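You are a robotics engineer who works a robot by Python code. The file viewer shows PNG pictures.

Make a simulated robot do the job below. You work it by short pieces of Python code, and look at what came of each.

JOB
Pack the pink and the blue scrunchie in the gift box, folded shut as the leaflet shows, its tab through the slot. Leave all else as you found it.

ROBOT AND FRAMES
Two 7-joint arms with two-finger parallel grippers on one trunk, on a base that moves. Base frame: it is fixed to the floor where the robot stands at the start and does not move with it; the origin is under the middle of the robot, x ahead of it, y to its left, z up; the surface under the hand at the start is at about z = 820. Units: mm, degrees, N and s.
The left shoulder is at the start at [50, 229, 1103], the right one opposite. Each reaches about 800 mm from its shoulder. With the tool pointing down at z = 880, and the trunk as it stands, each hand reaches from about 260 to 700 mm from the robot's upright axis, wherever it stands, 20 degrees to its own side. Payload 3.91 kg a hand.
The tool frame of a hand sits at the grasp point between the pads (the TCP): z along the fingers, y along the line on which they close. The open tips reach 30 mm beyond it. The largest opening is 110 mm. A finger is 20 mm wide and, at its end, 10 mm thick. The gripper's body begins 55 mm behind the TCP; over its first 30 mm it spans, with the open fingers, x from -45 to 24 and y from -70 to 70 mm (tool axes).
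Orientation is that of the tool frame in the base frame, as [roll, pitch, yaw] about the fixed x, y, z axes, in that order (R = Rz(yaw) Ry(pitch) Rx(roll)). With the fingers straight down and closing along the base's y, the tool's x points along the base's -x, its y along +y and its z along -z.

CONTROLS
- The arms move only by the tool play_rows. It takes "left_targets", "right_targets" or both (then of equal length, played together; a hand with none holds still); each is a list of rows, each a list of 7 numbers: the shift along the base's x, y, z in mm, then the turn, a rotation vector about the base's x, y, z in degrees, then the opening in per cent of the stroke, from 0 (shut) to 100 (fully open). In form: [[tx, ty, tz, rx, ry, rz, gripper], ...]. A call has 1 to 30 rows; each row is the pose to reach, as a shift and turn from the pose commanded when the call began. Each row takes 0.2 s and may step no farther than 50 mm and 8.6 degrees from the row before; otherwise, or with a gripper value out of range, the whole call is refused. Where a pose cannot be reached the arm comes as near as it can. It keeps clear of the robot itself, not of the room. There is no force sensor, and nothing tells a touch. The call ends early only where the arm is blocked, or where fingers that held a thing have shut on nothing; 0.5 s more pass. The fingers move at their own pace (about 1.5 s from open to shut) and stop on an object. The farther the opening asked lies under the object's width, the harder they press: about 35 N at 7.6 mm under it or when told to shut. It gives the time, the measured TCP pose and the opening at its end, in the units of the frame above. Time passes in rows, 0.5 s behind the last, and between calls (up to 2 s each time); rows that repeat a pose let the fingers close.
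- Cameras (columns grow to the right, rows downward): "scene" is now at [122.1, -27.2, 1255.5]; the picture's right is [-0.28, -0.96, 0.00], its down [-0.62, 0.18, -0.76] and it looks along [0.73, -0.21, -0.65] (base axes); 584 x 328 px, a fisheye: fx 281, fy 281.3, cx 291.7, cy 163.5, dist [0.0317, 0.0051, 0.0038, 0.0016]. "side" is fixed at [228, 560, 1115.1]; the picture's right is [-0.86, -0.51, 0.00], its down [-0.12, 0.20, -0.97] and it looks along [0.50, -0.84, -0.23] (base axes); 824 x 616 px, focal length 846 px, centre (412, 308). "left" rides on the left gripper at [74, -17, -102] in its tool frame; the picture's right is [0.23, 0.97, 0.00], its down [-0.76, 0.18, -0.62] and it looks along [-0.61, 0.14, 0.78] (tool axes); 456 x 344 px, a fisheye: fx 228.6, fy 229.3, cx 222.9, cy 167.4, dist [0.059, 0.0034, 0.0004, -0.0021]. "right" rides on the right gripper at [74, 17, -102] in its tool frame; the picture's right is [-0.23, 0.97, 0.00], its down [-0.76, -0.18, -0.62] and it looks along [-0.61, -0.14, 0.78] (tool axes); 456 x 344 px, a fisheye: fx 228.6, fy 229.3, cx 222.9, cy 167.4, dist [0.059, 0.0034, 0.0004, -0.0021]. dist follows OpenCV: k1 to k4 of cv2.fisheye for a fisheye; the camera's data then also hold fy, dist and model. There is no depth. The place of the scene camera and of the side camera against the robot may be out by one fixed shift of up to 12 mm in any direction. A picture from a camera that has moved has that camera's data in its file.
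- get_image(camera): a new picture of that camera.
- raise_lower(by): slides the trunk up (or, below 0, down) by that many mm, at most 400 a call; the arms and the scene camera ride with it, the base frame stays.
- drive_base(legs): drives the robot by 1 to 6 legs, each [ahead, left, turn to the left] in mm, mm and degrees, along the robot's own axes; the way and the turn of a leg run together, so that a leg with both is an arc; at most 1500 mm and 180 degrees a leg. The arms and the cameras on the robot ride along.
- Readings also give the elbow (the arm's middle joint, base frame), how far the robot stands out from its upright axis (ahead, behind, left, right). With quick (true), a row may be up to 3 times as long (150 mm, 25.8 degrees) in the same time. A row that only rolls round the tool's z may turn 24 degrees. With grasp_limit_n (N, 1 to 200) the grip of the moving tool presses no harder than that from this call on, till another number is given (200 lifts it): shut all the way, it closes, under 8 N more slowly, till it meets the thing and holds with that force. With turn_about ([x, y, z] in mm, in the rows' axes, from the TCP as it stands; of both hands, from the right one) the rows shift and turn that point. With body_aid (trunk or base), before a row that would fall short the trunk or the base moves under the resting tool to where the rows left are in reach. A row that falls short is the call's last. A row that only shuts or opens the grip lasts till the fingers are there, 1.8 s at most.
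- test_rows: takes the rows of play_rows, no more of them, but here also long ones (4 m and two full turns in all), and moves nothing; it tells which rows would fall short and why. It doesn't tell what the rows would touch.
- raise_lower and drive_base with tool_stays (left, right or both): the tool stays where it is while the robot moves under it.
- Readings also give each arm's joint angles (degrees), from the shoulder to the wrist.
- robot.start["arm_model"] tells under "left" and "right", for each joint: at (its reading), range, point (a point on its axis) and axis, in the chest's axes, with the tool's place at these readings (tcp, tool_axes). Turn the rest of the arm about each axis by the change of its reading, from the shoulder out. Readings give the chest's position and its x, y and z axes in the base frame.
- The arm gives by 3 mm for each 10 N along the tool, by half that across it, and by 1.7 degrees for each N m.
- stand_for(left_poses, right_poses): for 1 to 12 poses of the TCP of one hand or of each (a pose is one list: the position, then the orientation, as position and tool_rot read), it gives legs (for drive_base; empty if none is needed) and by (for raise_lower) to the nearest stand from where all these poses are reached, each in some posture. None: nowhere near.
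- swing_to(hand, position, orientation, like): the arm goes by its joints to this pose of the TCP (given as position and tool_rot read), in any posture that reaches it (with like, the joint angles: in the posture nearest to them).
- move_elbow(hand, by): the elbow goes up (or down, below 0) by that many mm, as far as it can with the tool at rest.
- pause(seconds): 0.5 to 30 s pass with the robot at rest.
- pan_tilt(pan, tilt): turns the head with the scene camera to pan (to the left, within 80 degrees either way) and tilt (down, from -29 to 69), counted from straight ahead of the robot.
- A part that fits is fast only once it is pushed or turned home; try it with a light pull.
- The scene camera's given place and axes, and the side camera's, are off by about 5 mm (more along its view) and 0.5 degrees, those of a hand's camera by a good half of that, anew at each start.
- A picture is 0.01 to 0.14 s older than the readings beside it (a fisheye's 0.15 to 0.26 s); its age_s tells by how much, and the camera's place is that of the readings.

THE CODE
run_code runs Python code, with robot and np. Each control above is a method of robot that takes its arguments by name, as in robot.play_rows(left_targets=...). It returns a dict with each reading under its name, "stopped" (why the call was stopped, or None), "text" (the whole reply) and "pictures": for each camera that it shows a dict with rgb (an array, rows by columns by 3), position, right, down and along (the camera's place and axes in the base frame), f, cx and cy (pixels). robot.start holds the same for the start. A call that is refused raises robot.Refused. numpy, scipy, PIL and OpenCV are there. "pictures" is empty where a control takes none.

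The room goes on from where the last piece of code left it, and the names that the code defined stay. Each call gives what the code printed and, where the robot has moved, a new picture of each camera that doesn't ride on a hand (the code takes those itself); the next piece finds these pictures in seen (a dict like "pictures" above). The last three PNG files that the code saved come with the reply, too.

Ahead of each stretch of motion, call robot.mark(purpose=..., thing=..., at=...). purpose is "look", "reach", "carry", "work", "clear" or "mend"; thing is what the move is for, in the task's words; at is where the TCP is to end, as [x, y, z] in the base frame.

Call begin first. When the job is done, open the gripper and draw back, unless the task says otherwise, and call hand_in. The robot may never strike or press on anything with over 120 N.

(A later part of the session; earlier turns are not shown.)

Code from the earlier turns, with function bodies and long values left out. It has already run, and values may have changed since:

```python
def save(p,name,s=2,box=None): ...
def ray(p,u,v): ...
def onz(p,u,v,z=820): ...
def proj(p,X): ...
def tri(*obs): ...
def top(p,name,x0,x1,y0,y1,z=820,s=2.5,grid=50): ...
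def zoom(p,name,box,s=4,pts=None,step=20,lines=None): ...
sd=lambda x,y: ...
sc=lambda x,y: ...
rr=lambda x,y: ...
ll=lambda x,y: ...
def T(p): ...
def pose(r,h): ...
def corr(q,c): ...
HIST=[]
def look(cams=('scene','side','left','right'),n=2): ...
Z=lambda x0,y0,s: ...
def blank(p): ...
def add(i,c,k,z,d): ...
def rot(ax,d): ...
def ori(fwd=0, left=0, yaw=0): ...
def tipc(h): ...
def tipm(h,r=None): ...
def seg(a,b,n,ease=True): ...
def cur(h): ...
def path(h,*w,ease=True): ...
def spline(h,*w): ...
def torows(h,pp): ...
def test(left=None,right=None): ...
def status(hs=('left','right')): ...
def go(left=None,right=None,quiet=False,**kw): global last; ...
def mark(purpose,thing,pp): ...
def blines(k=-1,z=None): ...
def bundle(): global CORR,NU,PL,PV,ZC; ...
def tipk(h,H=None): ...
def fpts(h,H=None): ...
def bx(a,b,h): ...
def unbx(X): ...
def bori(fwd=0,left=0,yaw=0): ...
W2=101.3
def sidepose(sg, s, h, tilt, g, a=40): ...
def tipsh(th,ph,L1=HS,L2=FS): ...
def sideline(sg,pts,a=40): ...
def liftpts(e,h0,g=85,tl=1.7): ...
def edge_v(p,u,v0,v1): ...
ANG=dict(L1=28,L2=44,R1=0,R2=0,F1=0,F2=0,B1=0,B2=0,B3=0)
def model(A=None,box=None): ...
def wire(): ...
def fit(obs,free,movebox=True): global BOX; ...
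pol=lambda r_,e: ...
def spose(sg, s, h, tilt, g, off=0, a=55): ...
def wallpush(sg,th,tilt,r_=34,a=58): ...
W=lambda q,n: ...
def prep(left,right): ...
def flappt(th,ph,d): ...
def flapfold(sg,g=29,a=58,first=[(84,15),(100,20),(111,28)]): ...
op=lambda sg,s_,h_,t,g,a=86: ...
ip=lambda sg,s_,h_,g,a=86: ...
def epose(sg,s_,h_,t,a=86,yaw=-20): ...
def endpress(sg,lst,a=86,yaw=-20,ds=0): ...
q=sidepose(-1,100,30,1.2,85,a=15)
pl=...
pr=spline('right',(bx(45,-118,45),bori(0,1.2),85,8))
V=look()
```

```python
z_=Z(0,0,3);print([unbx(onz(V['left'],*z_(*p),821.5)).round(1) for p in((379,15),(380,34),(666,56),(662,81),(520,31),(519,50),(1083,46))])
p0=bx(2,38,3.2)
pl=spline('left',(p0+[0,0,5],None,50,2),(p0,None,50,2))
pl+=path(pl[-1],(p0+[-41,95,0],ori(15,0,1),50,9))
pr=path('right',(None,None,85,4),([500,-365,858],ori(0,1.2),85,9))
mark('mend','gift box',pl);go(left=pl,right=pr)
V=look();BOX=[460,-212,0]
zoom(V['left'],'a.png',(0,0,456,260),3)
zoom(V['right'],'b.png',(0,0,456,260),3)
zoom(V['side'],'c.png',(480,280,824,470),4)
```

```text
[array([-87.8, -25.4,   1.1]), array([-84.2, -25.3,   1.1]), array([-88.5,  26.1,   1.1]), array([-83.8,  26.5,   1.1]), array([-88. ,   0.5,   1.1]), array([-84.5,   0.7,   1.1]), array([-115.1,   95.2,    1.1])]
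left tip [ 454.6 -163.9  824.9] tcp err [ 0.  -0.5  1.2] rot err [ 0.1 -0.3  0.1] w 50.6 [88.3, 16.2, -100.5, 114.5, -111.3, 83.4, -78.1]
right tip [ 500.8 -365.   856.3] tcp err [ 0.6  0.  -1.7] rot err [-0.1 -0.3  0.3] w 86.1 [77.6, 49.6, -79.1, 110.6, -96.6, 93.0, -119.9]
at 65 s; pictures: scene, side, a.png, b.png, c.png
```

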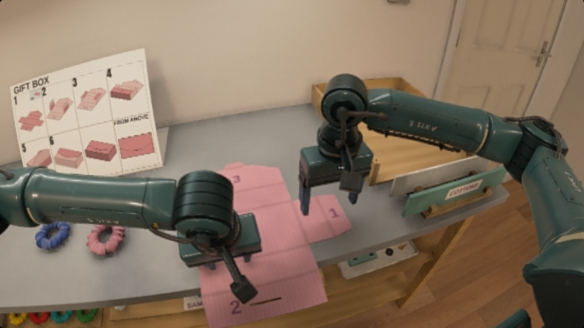

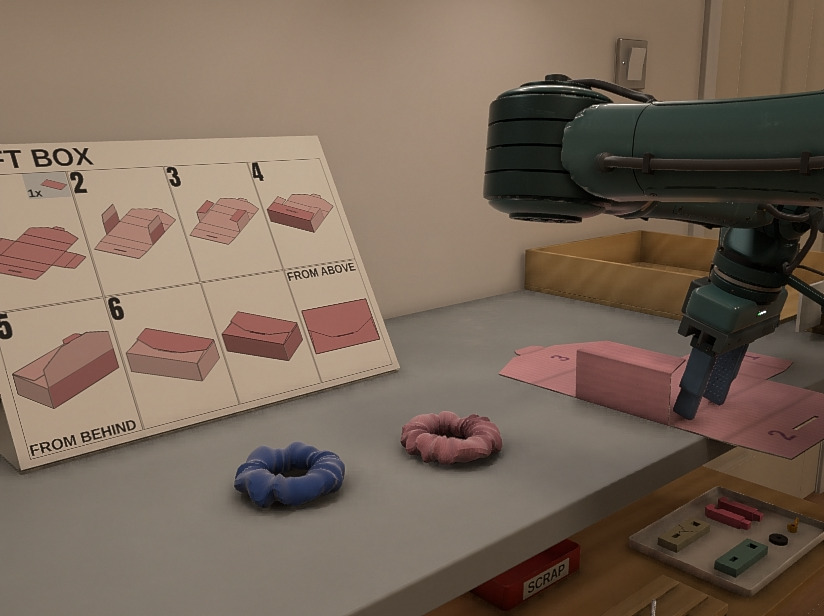

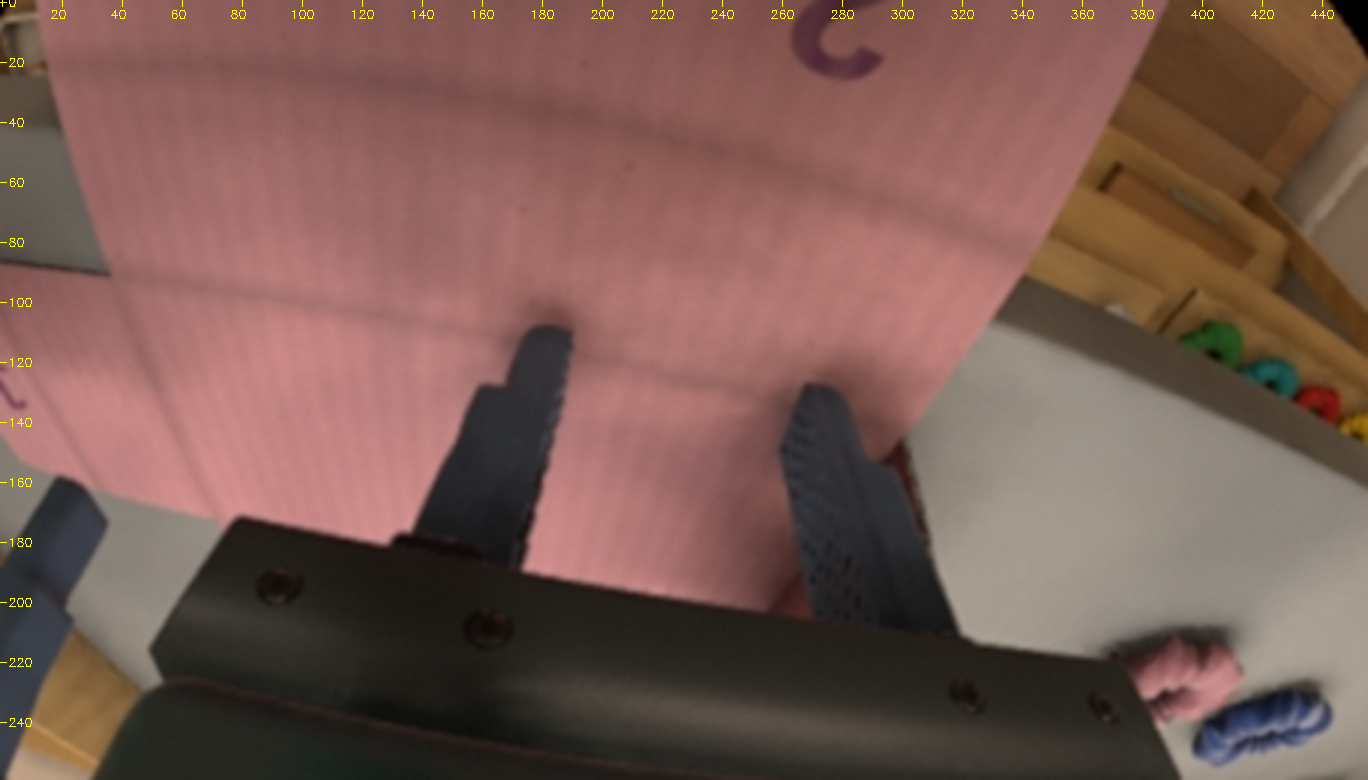

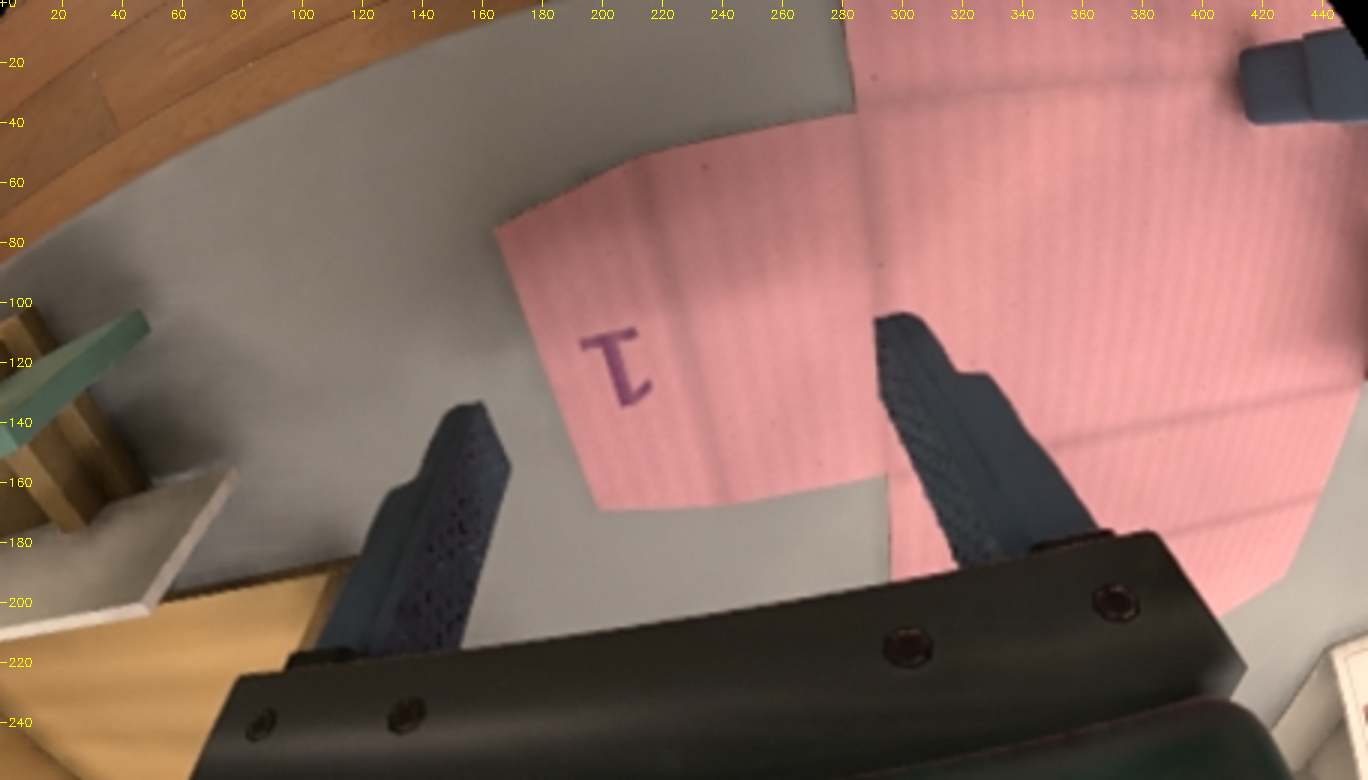

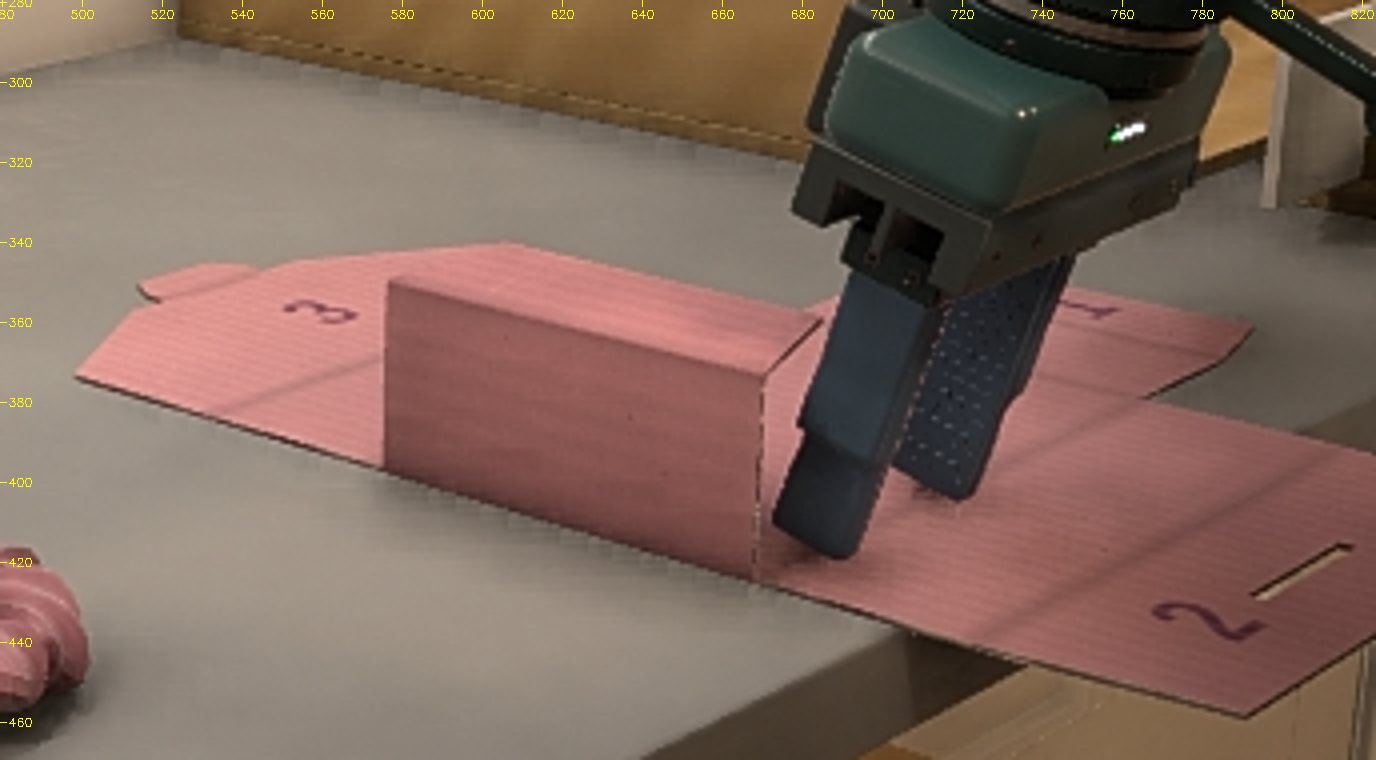

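```python
SL=31.4
fit([(V['side'],Z(480,280,4),dict(Lid_l=(75,375),B_bl=(383,468),Lw_b=(388,283),Lw_f=(763,378),Lf_f=(823,318),B_fl=(757,581),F_l=(1246,714),B_fr=(1145,397),Rf_f=(1254,327),Lid_r=(510,242))),(V['right'],Z(0,0,3),dict(Rf_f=(495,231),Rf_b=(598,510),Rw_f=(643,156),B_fr=(855,111),B_br=(887,474)))],['L1','L2'])
print(unbx(tipk('right')[0]),unbx(tipc('right')),unbx(tipk('left')[0]))
print('stand',onz(V['right'],78,156,820),onz(V['side'],797,331,820),tri((V['right'],50,202),(V['side'],800,287)))
g=86
q=sidepose(-1,96.5,-0.6,1.2,g)
pr=spline('right',(q[0]+[0,0,12],q[1],g,3),(q[0],None,None,3))
pl=path('left',(tipc('left')+[0,0,-2.5],None,None,3))
mark('reach','gift box right flap',pr);go(left=pl,right=pr)
V=look();print(unbx(tipk('right')[0]),unbx(tipc('right')))
zoom(V['right'],'b.png',(100,60,280,220),6,lines=wire())
```

```text
[ 453.5 -208.8    0.2] {'L1': 86.0, 'L2': 87.6, 'R1': 0.0, 'R2': 0.0, 'F1': 0.0, 'F2': 0.0, 'B1': 0.0, 'B2': 0.0, 'B3': 0.0}
{'0Lid_l': (0.9, -0.4), '0B_bl': (0.2, -0.7), '0Lw_b': (-0.4, -0.5), '0Lw_f': (0.0, -0.5), '0Lf_f': (-0.1, 0.0), '0B_fl': (0.3, -0.8), '0F_l': (0.0, -0.2), '0B_fr': (-0.1, 0.4), '0Rf_f': (1.0, 0.0), '0Lid_r': (-4.3, 0.6), '1Rf_f': (0.0, -0.9), '1Rf_b': (0.9, 0.7), '1Rw_f': (-0.3, -0.0), '1B_fr': (-0.0, -0.2), '1B_br': (0.3, 0.8)}
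[  46.67807    -156.09719392   36.58526182] [  46.03435879 -156.31852585   37.6       ] [ 0.7936417  45.47335408  6.2638091 ]
stand [ 509.53617947 -518.34873473  820.        ] [ 523.25630752 -549.69253332  820.        ] (array([ 505.8, -503.5,  890.7]), [0.8, 0.8])
left tip [ 454.6 -163.8  824.6] tcp err [ 0.2 -0.4  3.5] rot err [-0.  -0.1 -0.1] w 50.7 [88.2, 16.4, -100.5, 114.5, -111.2, 83.1, -78.6]
right tip [ 493.8 -363.9  820.2] tcp err [-0.4 -0.5 -0.5] rot err [ 0.1 -0.4  0. ] w 86.2 [73.7, 49.9, -81.1, 111.2, -100.7, 89.2, -119.4]
[  41.44396074 -154.78179767    0.57210468] [  40.         -154.80943061    0.30052405]
at 67 s; pictures: scene, side, b.png
```

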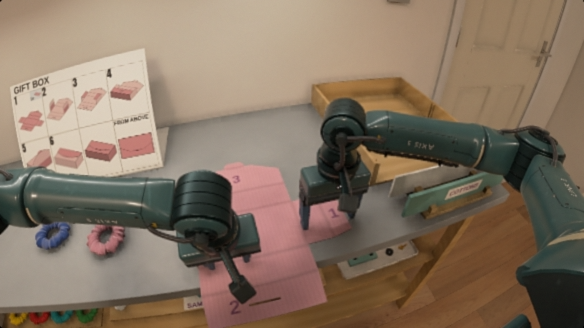

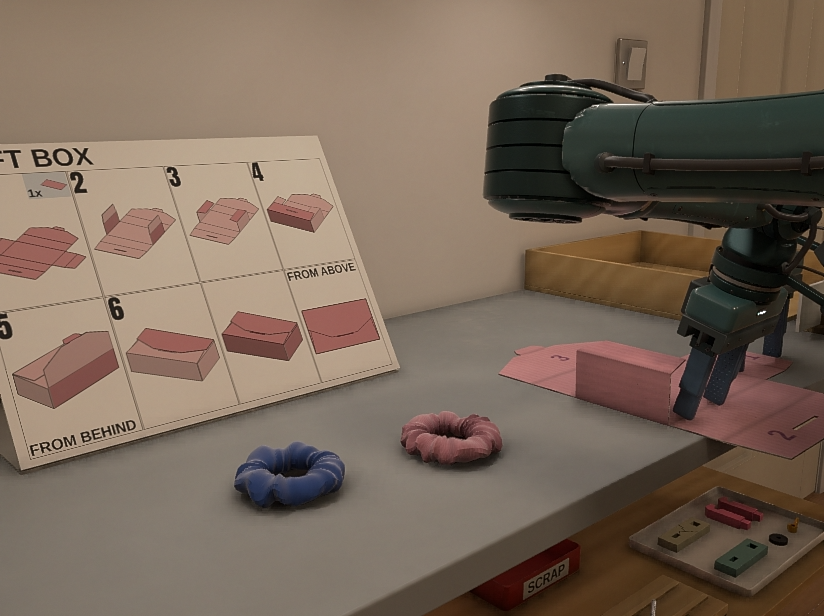

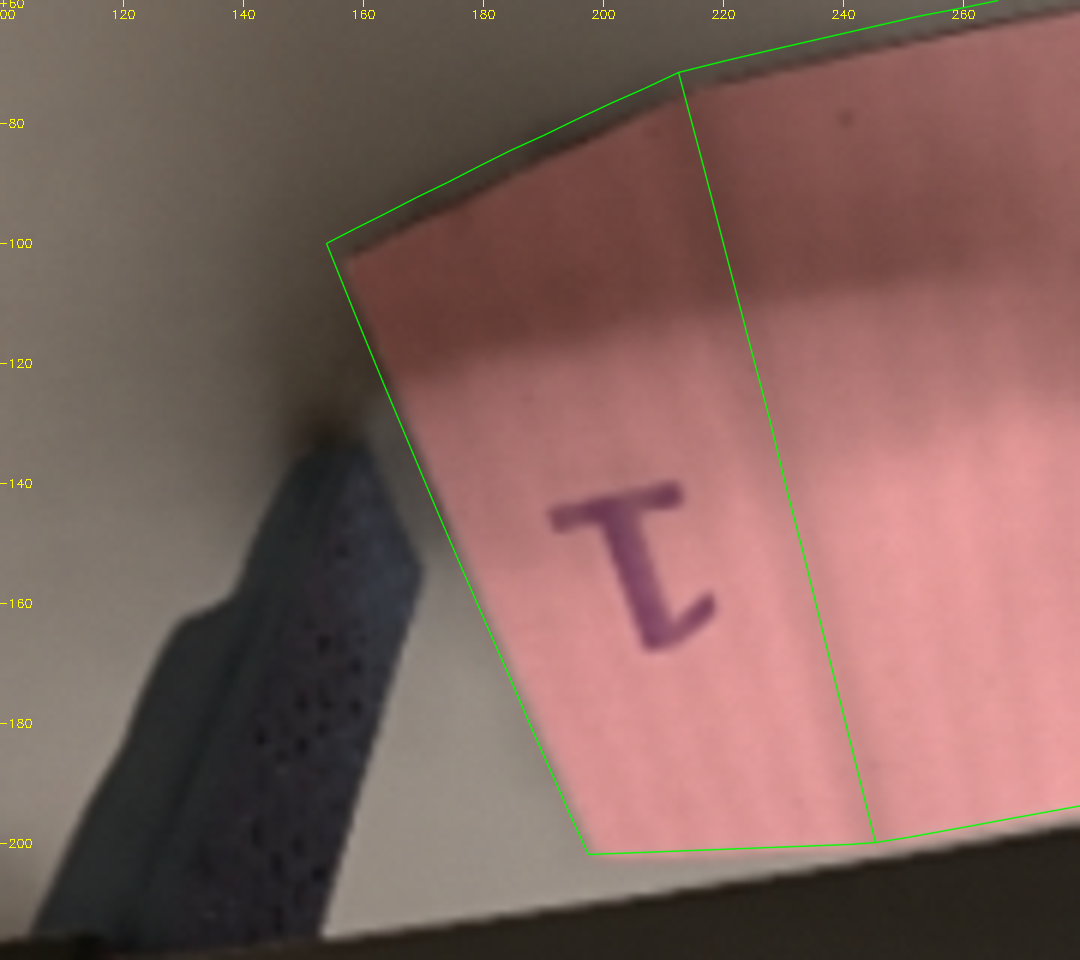

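```python
pr=sideline(-1,[(93.5,-1.4,1.2,g),(90.5,-1.4,1.2,g),(88,-1.2,1.2,g),(86.8,0,1.2,g),(86.2,2.4,1.2,g),(85.6,5.4,1.2,g),(85,8.5,1.2,g)])
mark('work','gift box right wall',pr);go(right=pr)
V=look();print(unbx(tipk('right')[0]),unbx(tipc('right')))
zoom(V['right'],'b.png',(100,60,280,220),6,lines=wire())
zoom(V['side'],'a.png',(720,320,824,400),10)
```

```text
right tip [ 493.3 -354.2  828.8] tcp err [-0.6 -1.9 -1. ] rot err [-0.5 -0.  -0.1] w 87.0 [74.6, 48.2, -80.8, 111.0, -100.1, 90.8, -117.8]
[  41.04913301 -146.75982478    7.65499255] [  40.         -143.30943061    9.40052405]
at 69 s; pictures: scene, side, b.png, a.png
```

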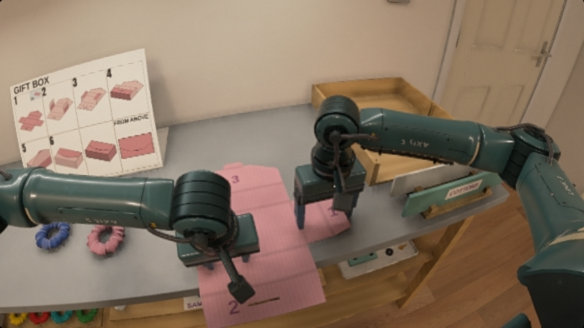

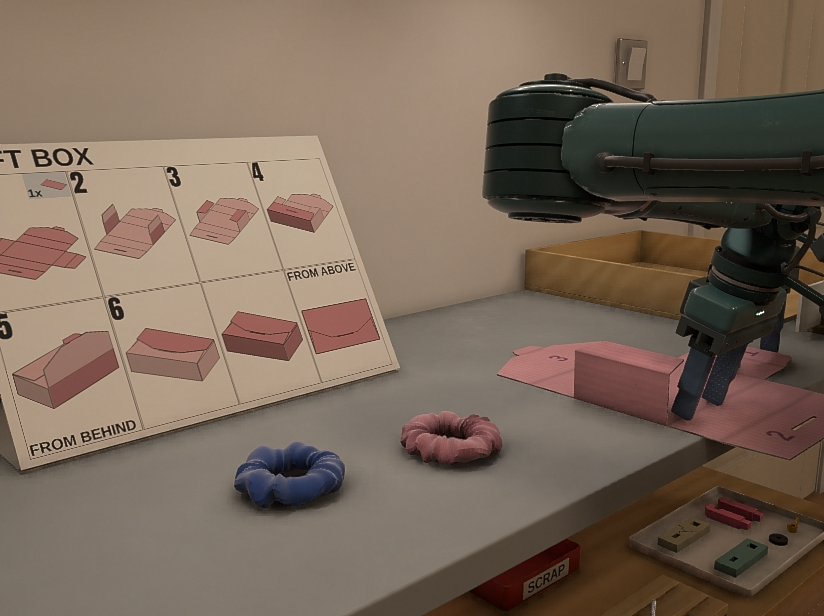

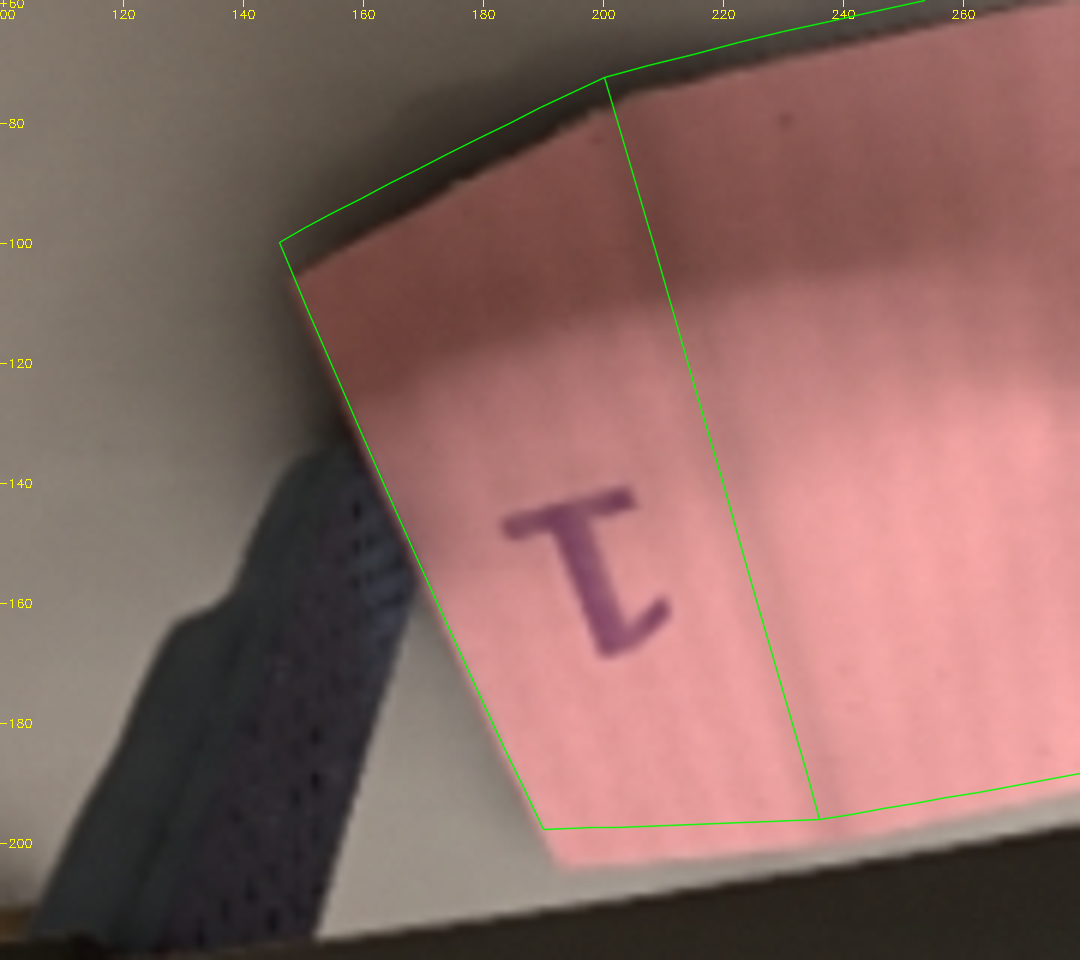

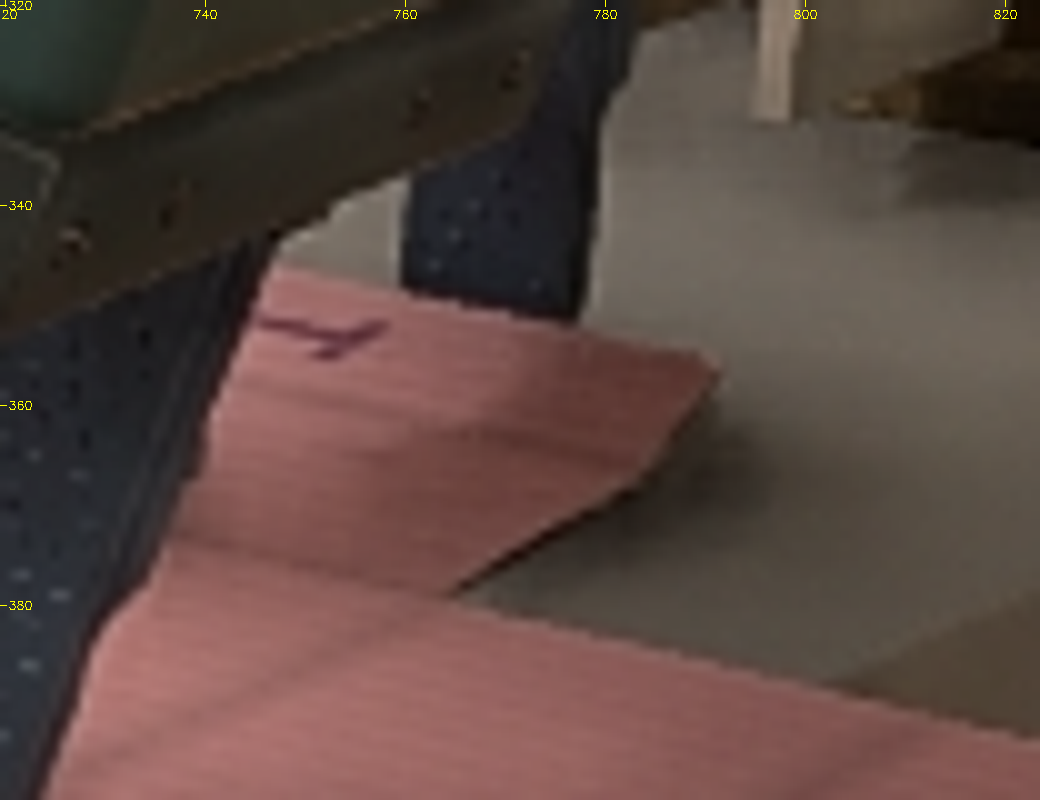

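```python
pr=sideline(-1,[(*pol(r_,e),1.2+t,g) for e,r_,t in[(9,85,0),(14,84.5,1),(20,84,3),(27,83.2,6),(34,82.3,10),(41,81.3,14),(47,80.5,17)]])
mark('work','gift box right wall',pr);go(right=pr)
V=look(('scene','right'));zoom(V['right'],'b.png',(0,0,456,260),2)
zoom(V['scene'],'a.png',(250,150,400,280),6)
```

```text
right tip [ 494.  -323.1  891.8] tcp err [ 0.1  1.  -0.9] rot err [-0.1 -0.1 -0.2] w 86.1 [74.9, 53.1, -71.9, 112.4, -86.6, 83.4, -122.1]
at 71 s; pictures: scene, side, b.png, a.png
```

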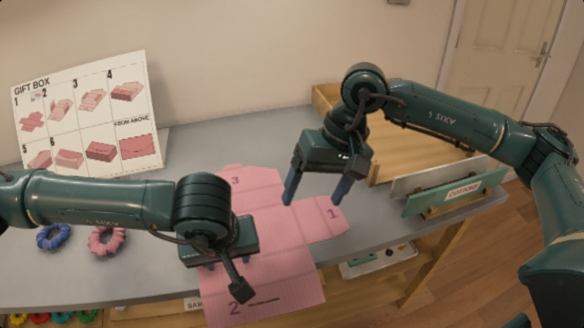

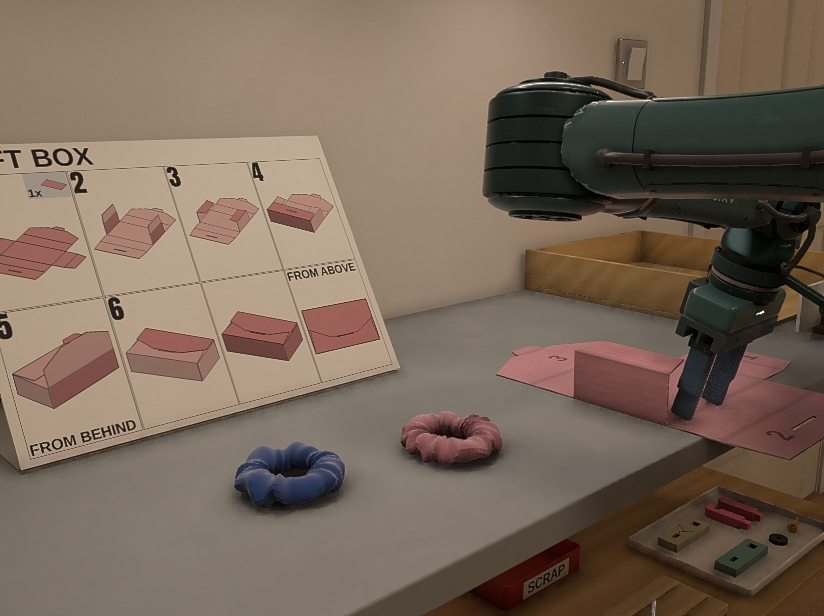

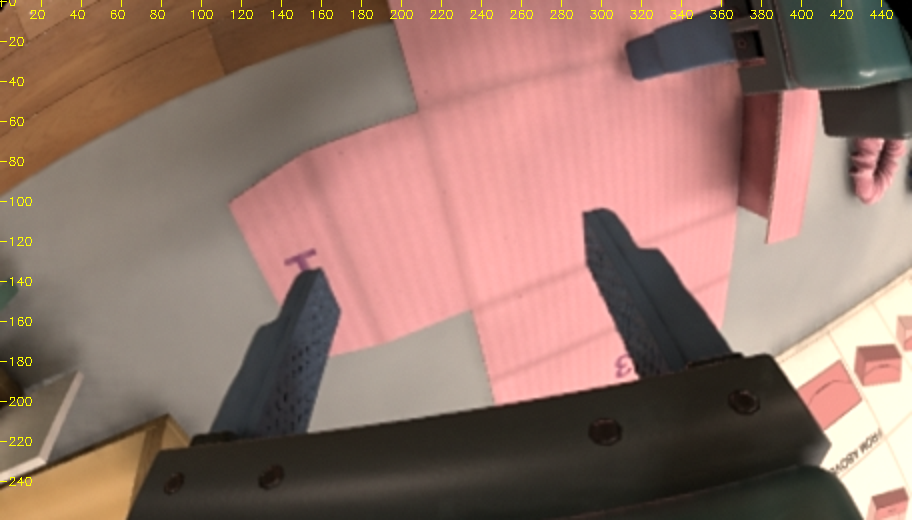

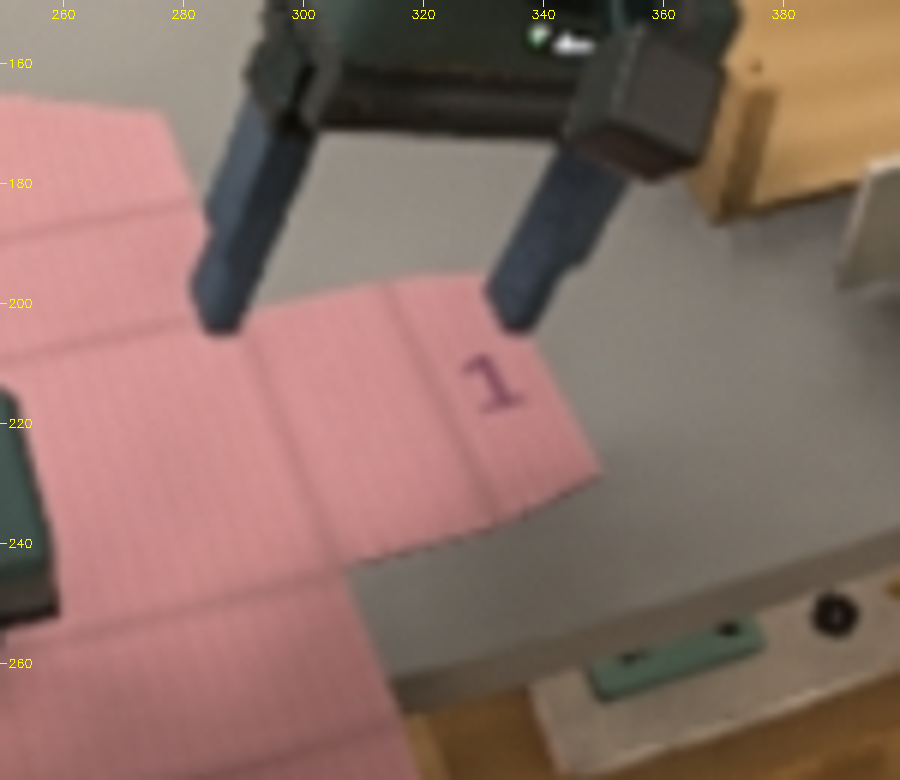

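```python
V=look()
zoom(V['side'],'a.png',(720,320,824,400),10)
fit([(V['side'],Z(0,0,1),dict(Lid_l=(497.3,374.5),B_fl=(667.8,426))),(V['right'],Z(0,0,2),dict(Rf_f=(229,205),Rw_f=(306,152),B_fr=(419,110),B_br=(471,311))),(V['scene'],Z(250,150,6),dict(Rf_f=(603,473),Rw_f=(500,523),B_fr=(340,565)))],['R1','R2'])
ANG.update(R1=0,R2=0);zoom(V['side'],'b.png',(720,320,824,400),10,lines=wire())
```

```text
[ 454.2 -204.8    0.8] {'L1': 86.0, 'L2': 87.6, 'R1': 0.4, 'R2': -0.4, 'F1': 0.0, 'F2': 0.0, 'B1': 0.0, 'B2': 0.0, 'B3': 0.0}
{'0Lid_l': (-1.0, 0.1), '0B_fl': (-0.1, -0.4), '1Rf_f': (-0.7, -0.4), '1Rw_f': (-0.3, 0.1), '1B_fr': (-0.6, 0.3), '1B_br': (0.7, -0.4), '2Rf_f': (-0.4, -0.3), '2Rw_f': (-0.7, -0.1), '2B_fr': (0.1, 0.4)}
at 71 s; pictures: a.png, b.png
```

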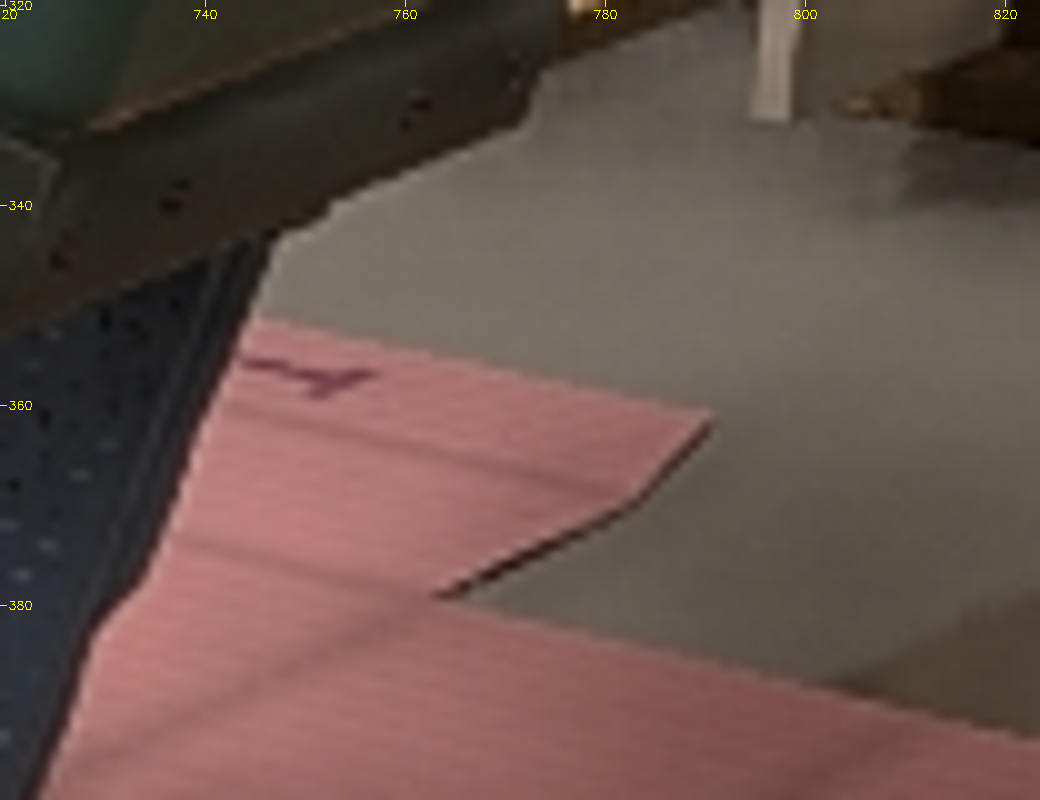

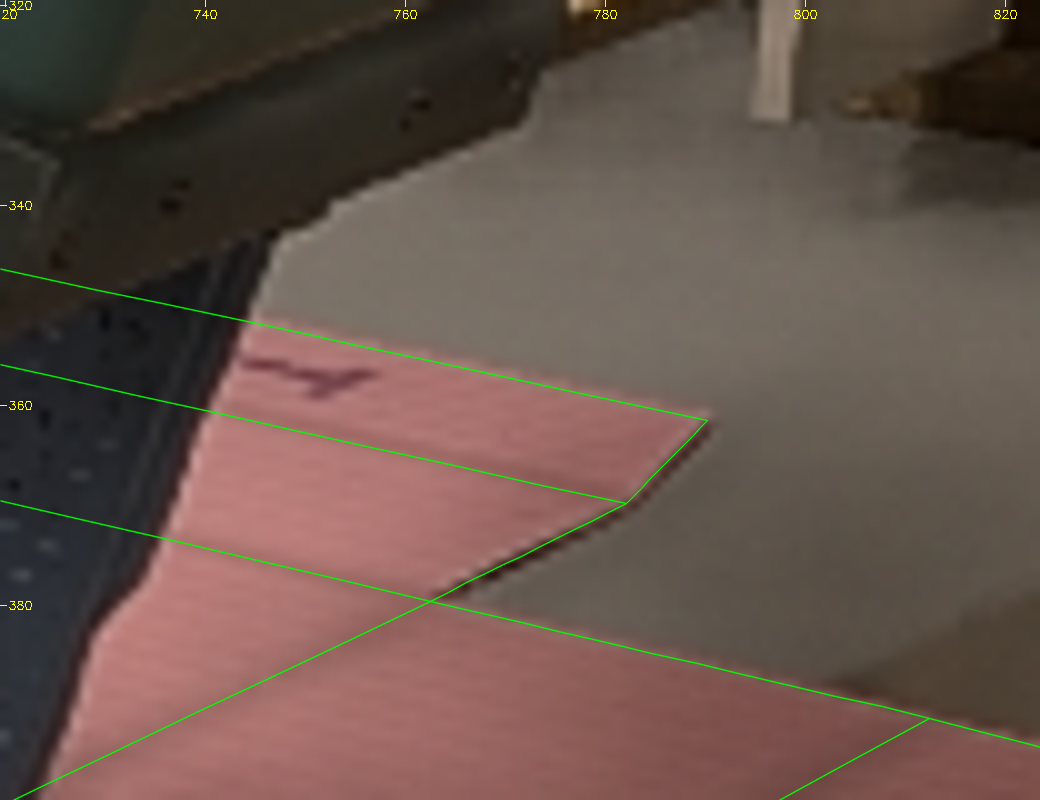

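```python
def ypose(s_,h_,t,g,a=55.3): return (bx(a,-(W2+s_),h_),bori(0,t,-90),g)
pr=spline('right',W(ypose(85,22,0,110),11),W(ypose(85,9,0,110),2))
test(right=pr+[ypose(85,0,0,110),ypose(50,60,0,110),ypose(0,70,0,110)])
mark('mend','gift box right flap',pr);go(right=pr)
V=look();print([unbx(p).round(1) for p in fpts('right')],unbx(tipc('right')))
zoom(V['right'],'b.png',(0,0,456,260),3,lines=wire(),pts=fpts('right'))
```

```text
every row is in reach
right tip [ 512.9 -389.6  828.6] tcp err [ 0.9  0.7 -0.8] rot err [ 0.1  0.  -0.1] w 108.2 [73.3, 51.1, -79.0, 107.0, -100.5, 90.9, -35.6]
[array([   1.6, -196.5,    8.6]), array([ 109.8, -196.8,    8.6]), array([   1.6, -176.5,    8.6]), array([ 109.8, -176.8,    8.6])] [  55.3 -186.3    9. ]
at 74 s; pictures: scene, side, b.png
```

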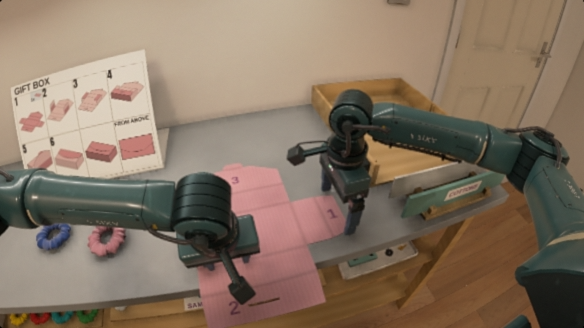

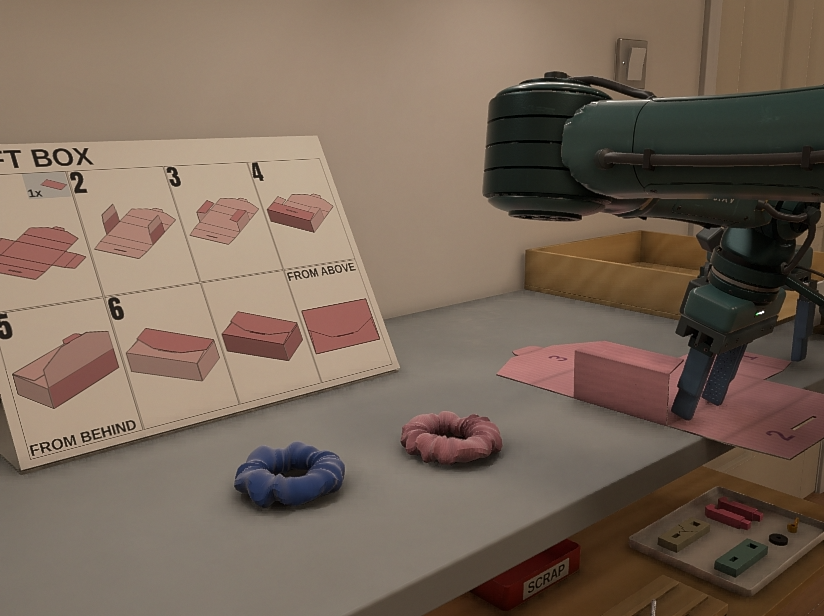

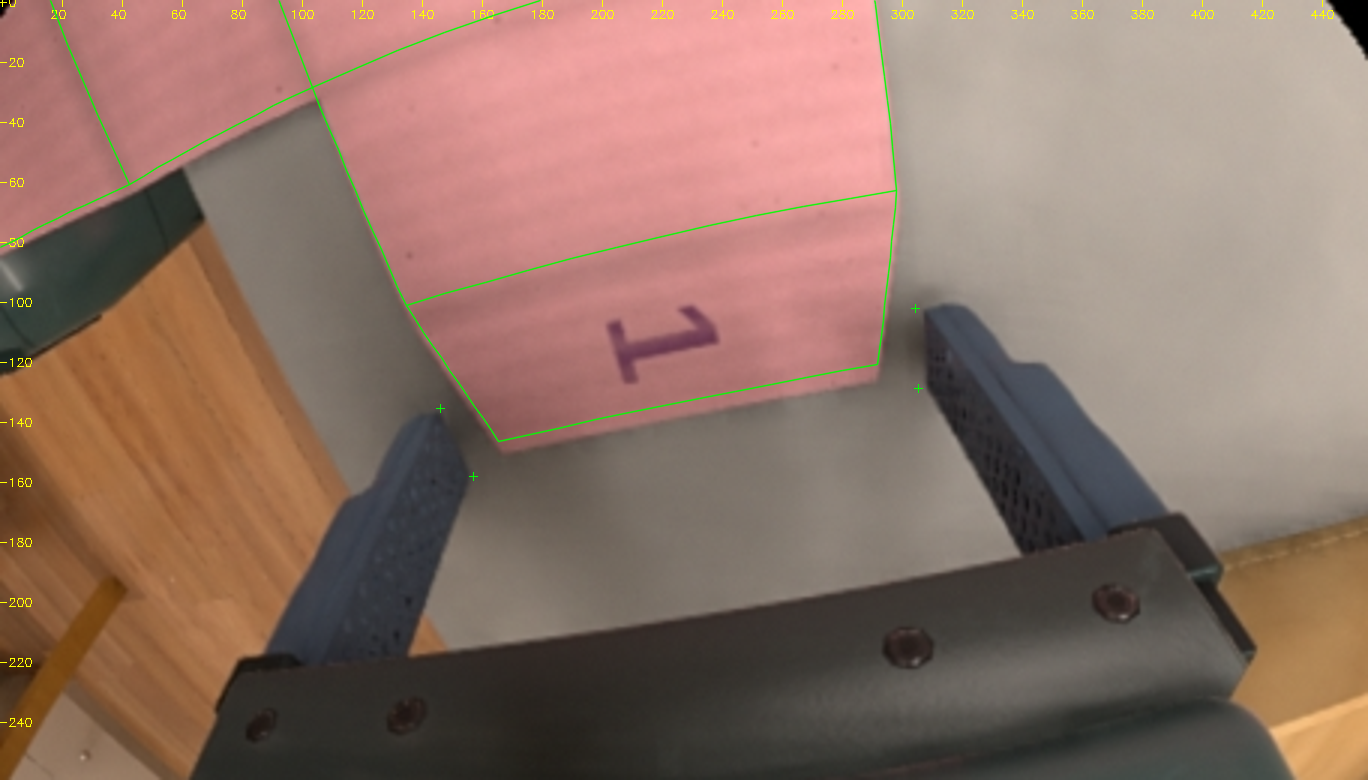

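```python
BOX=[454.2,-206.2,0.6]
pr=[ypose(85,5,0,110),ypose(85,1,0,110),ypose(85,-1.2,0,110),ypose(85,-1.2,0,0)]
mark('reach','gift box right flap',pr);go(right=pr,grasp_limit_n=8)
V=look(('right',));zoom(V['right'],'a.png',(100,40,360,200),4)
```

```text
right tip [ 511.9 -390.3  819.6] tcp err [0.4 1.6 0.4] rot err [-0.   0.   0.1] w 99.0 [72.4, 51.2, -79.5, 106.8, -101.4, 90.0, -35.7]
at 76 s; pictures: scene, side, a.png
```

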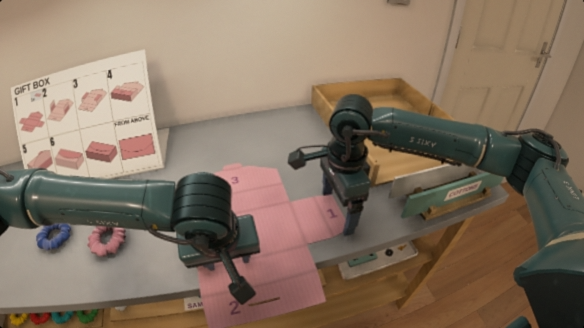

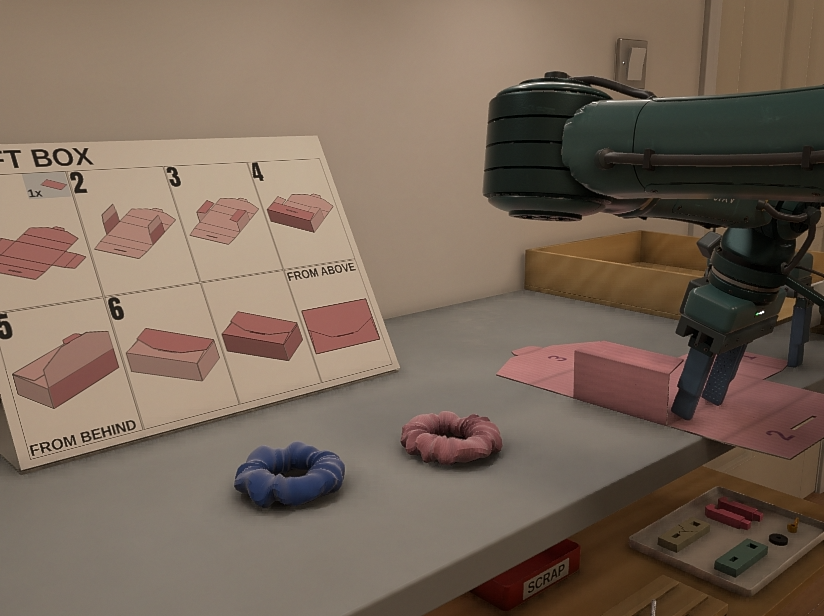

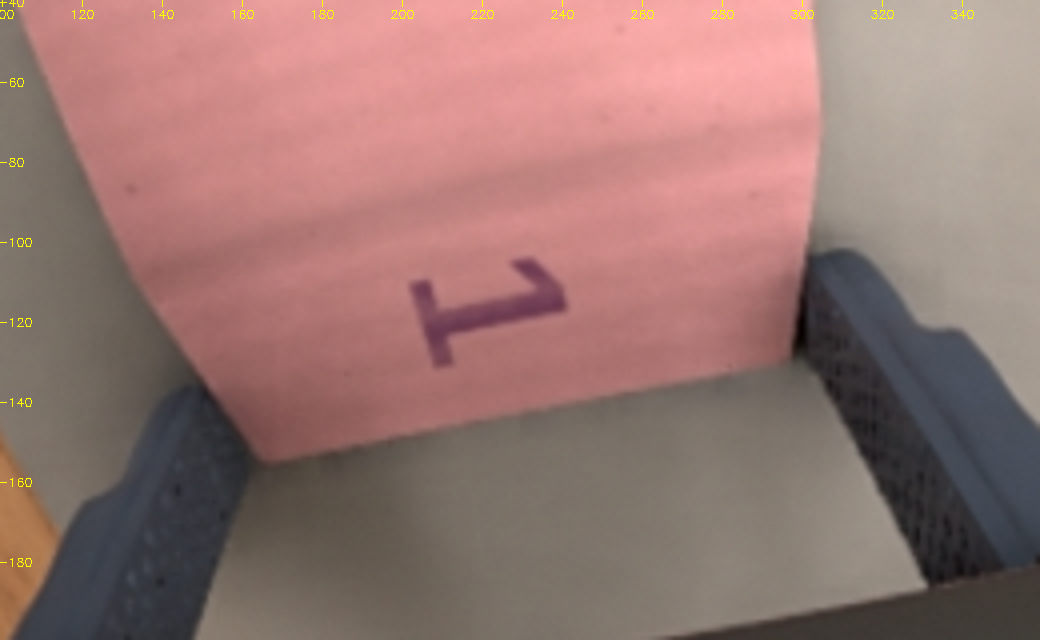

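```python
pr=[ypose(pol(r_,e)[0]+9,pol(r_,e)[1]-0.3,0,0) for e,r_ in[(2,76),(7,76),(15,75.8),(25,75.4),(37,74.6),(50,73),(63,71.5),(76,70),(88,69),(96,68.5),(100,68.5)]]
mark('work','gift box right wall',pr);go(right=pr)
V=look();zoom(V['right'],'b.png',(0,0,456,260),3)
zoom(V['scene'],'a.png',(250,150,400,280),6)
```

```text
STOPPED clock: 78.8
left_position: [381.2, -284.5, 854.8]
left_tool_rot: [-179.9, 15.2, 164.2]
left_width: 50.8
left_joint angles: [88.0, 16.5, -100.9, 114.5, -111.7, 83.2, -78.4]
left_elbow: [440.3, 3.5, 1087.6]
right_position: [398.0, -454.3, 918.0]
right_tool_rot: [179.9, 0.3, 73.9]
right_width: 79.1
right_joint angles: [79.8, 39.9, -76.2, 106.3, -95.8, 99.3, -25.4]
right_elbow: [186.5, -661.3, 1066.0]
right joints allow a turn about the tool's z of: [200.0, -140.0]
trunk travel left (down, up): [-324.0, 179.0]
robot x, y, heading: [18.0, -180.8, -16.5]
stands out: [497.0, 295.0, 354.0, 478.0]
chest position: [19.3, -181.7, 1102.9]
chest axes: [[0.9592, -0.2827, 0.0001], [0.2827, 0.9592, -0.0001], [-0.0001, 0.0001, 1.0]]
head pan, tilt: [-16.3, 40.3]
stopped in row 10 (right hand): the held thing left the tool; the commanded pose is now the measured one
right tip [ 512.4 -320.   888. ] tcp err [  1.8 -15.9   0.4] rot err [-0.3 -0.1  0.1] w 79.1 [79.8, 39.9, -76.2, 106.3, -95.8, 99.3, -25.4]
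at 80 s; pictures: scene, side, b.png, a.png
```

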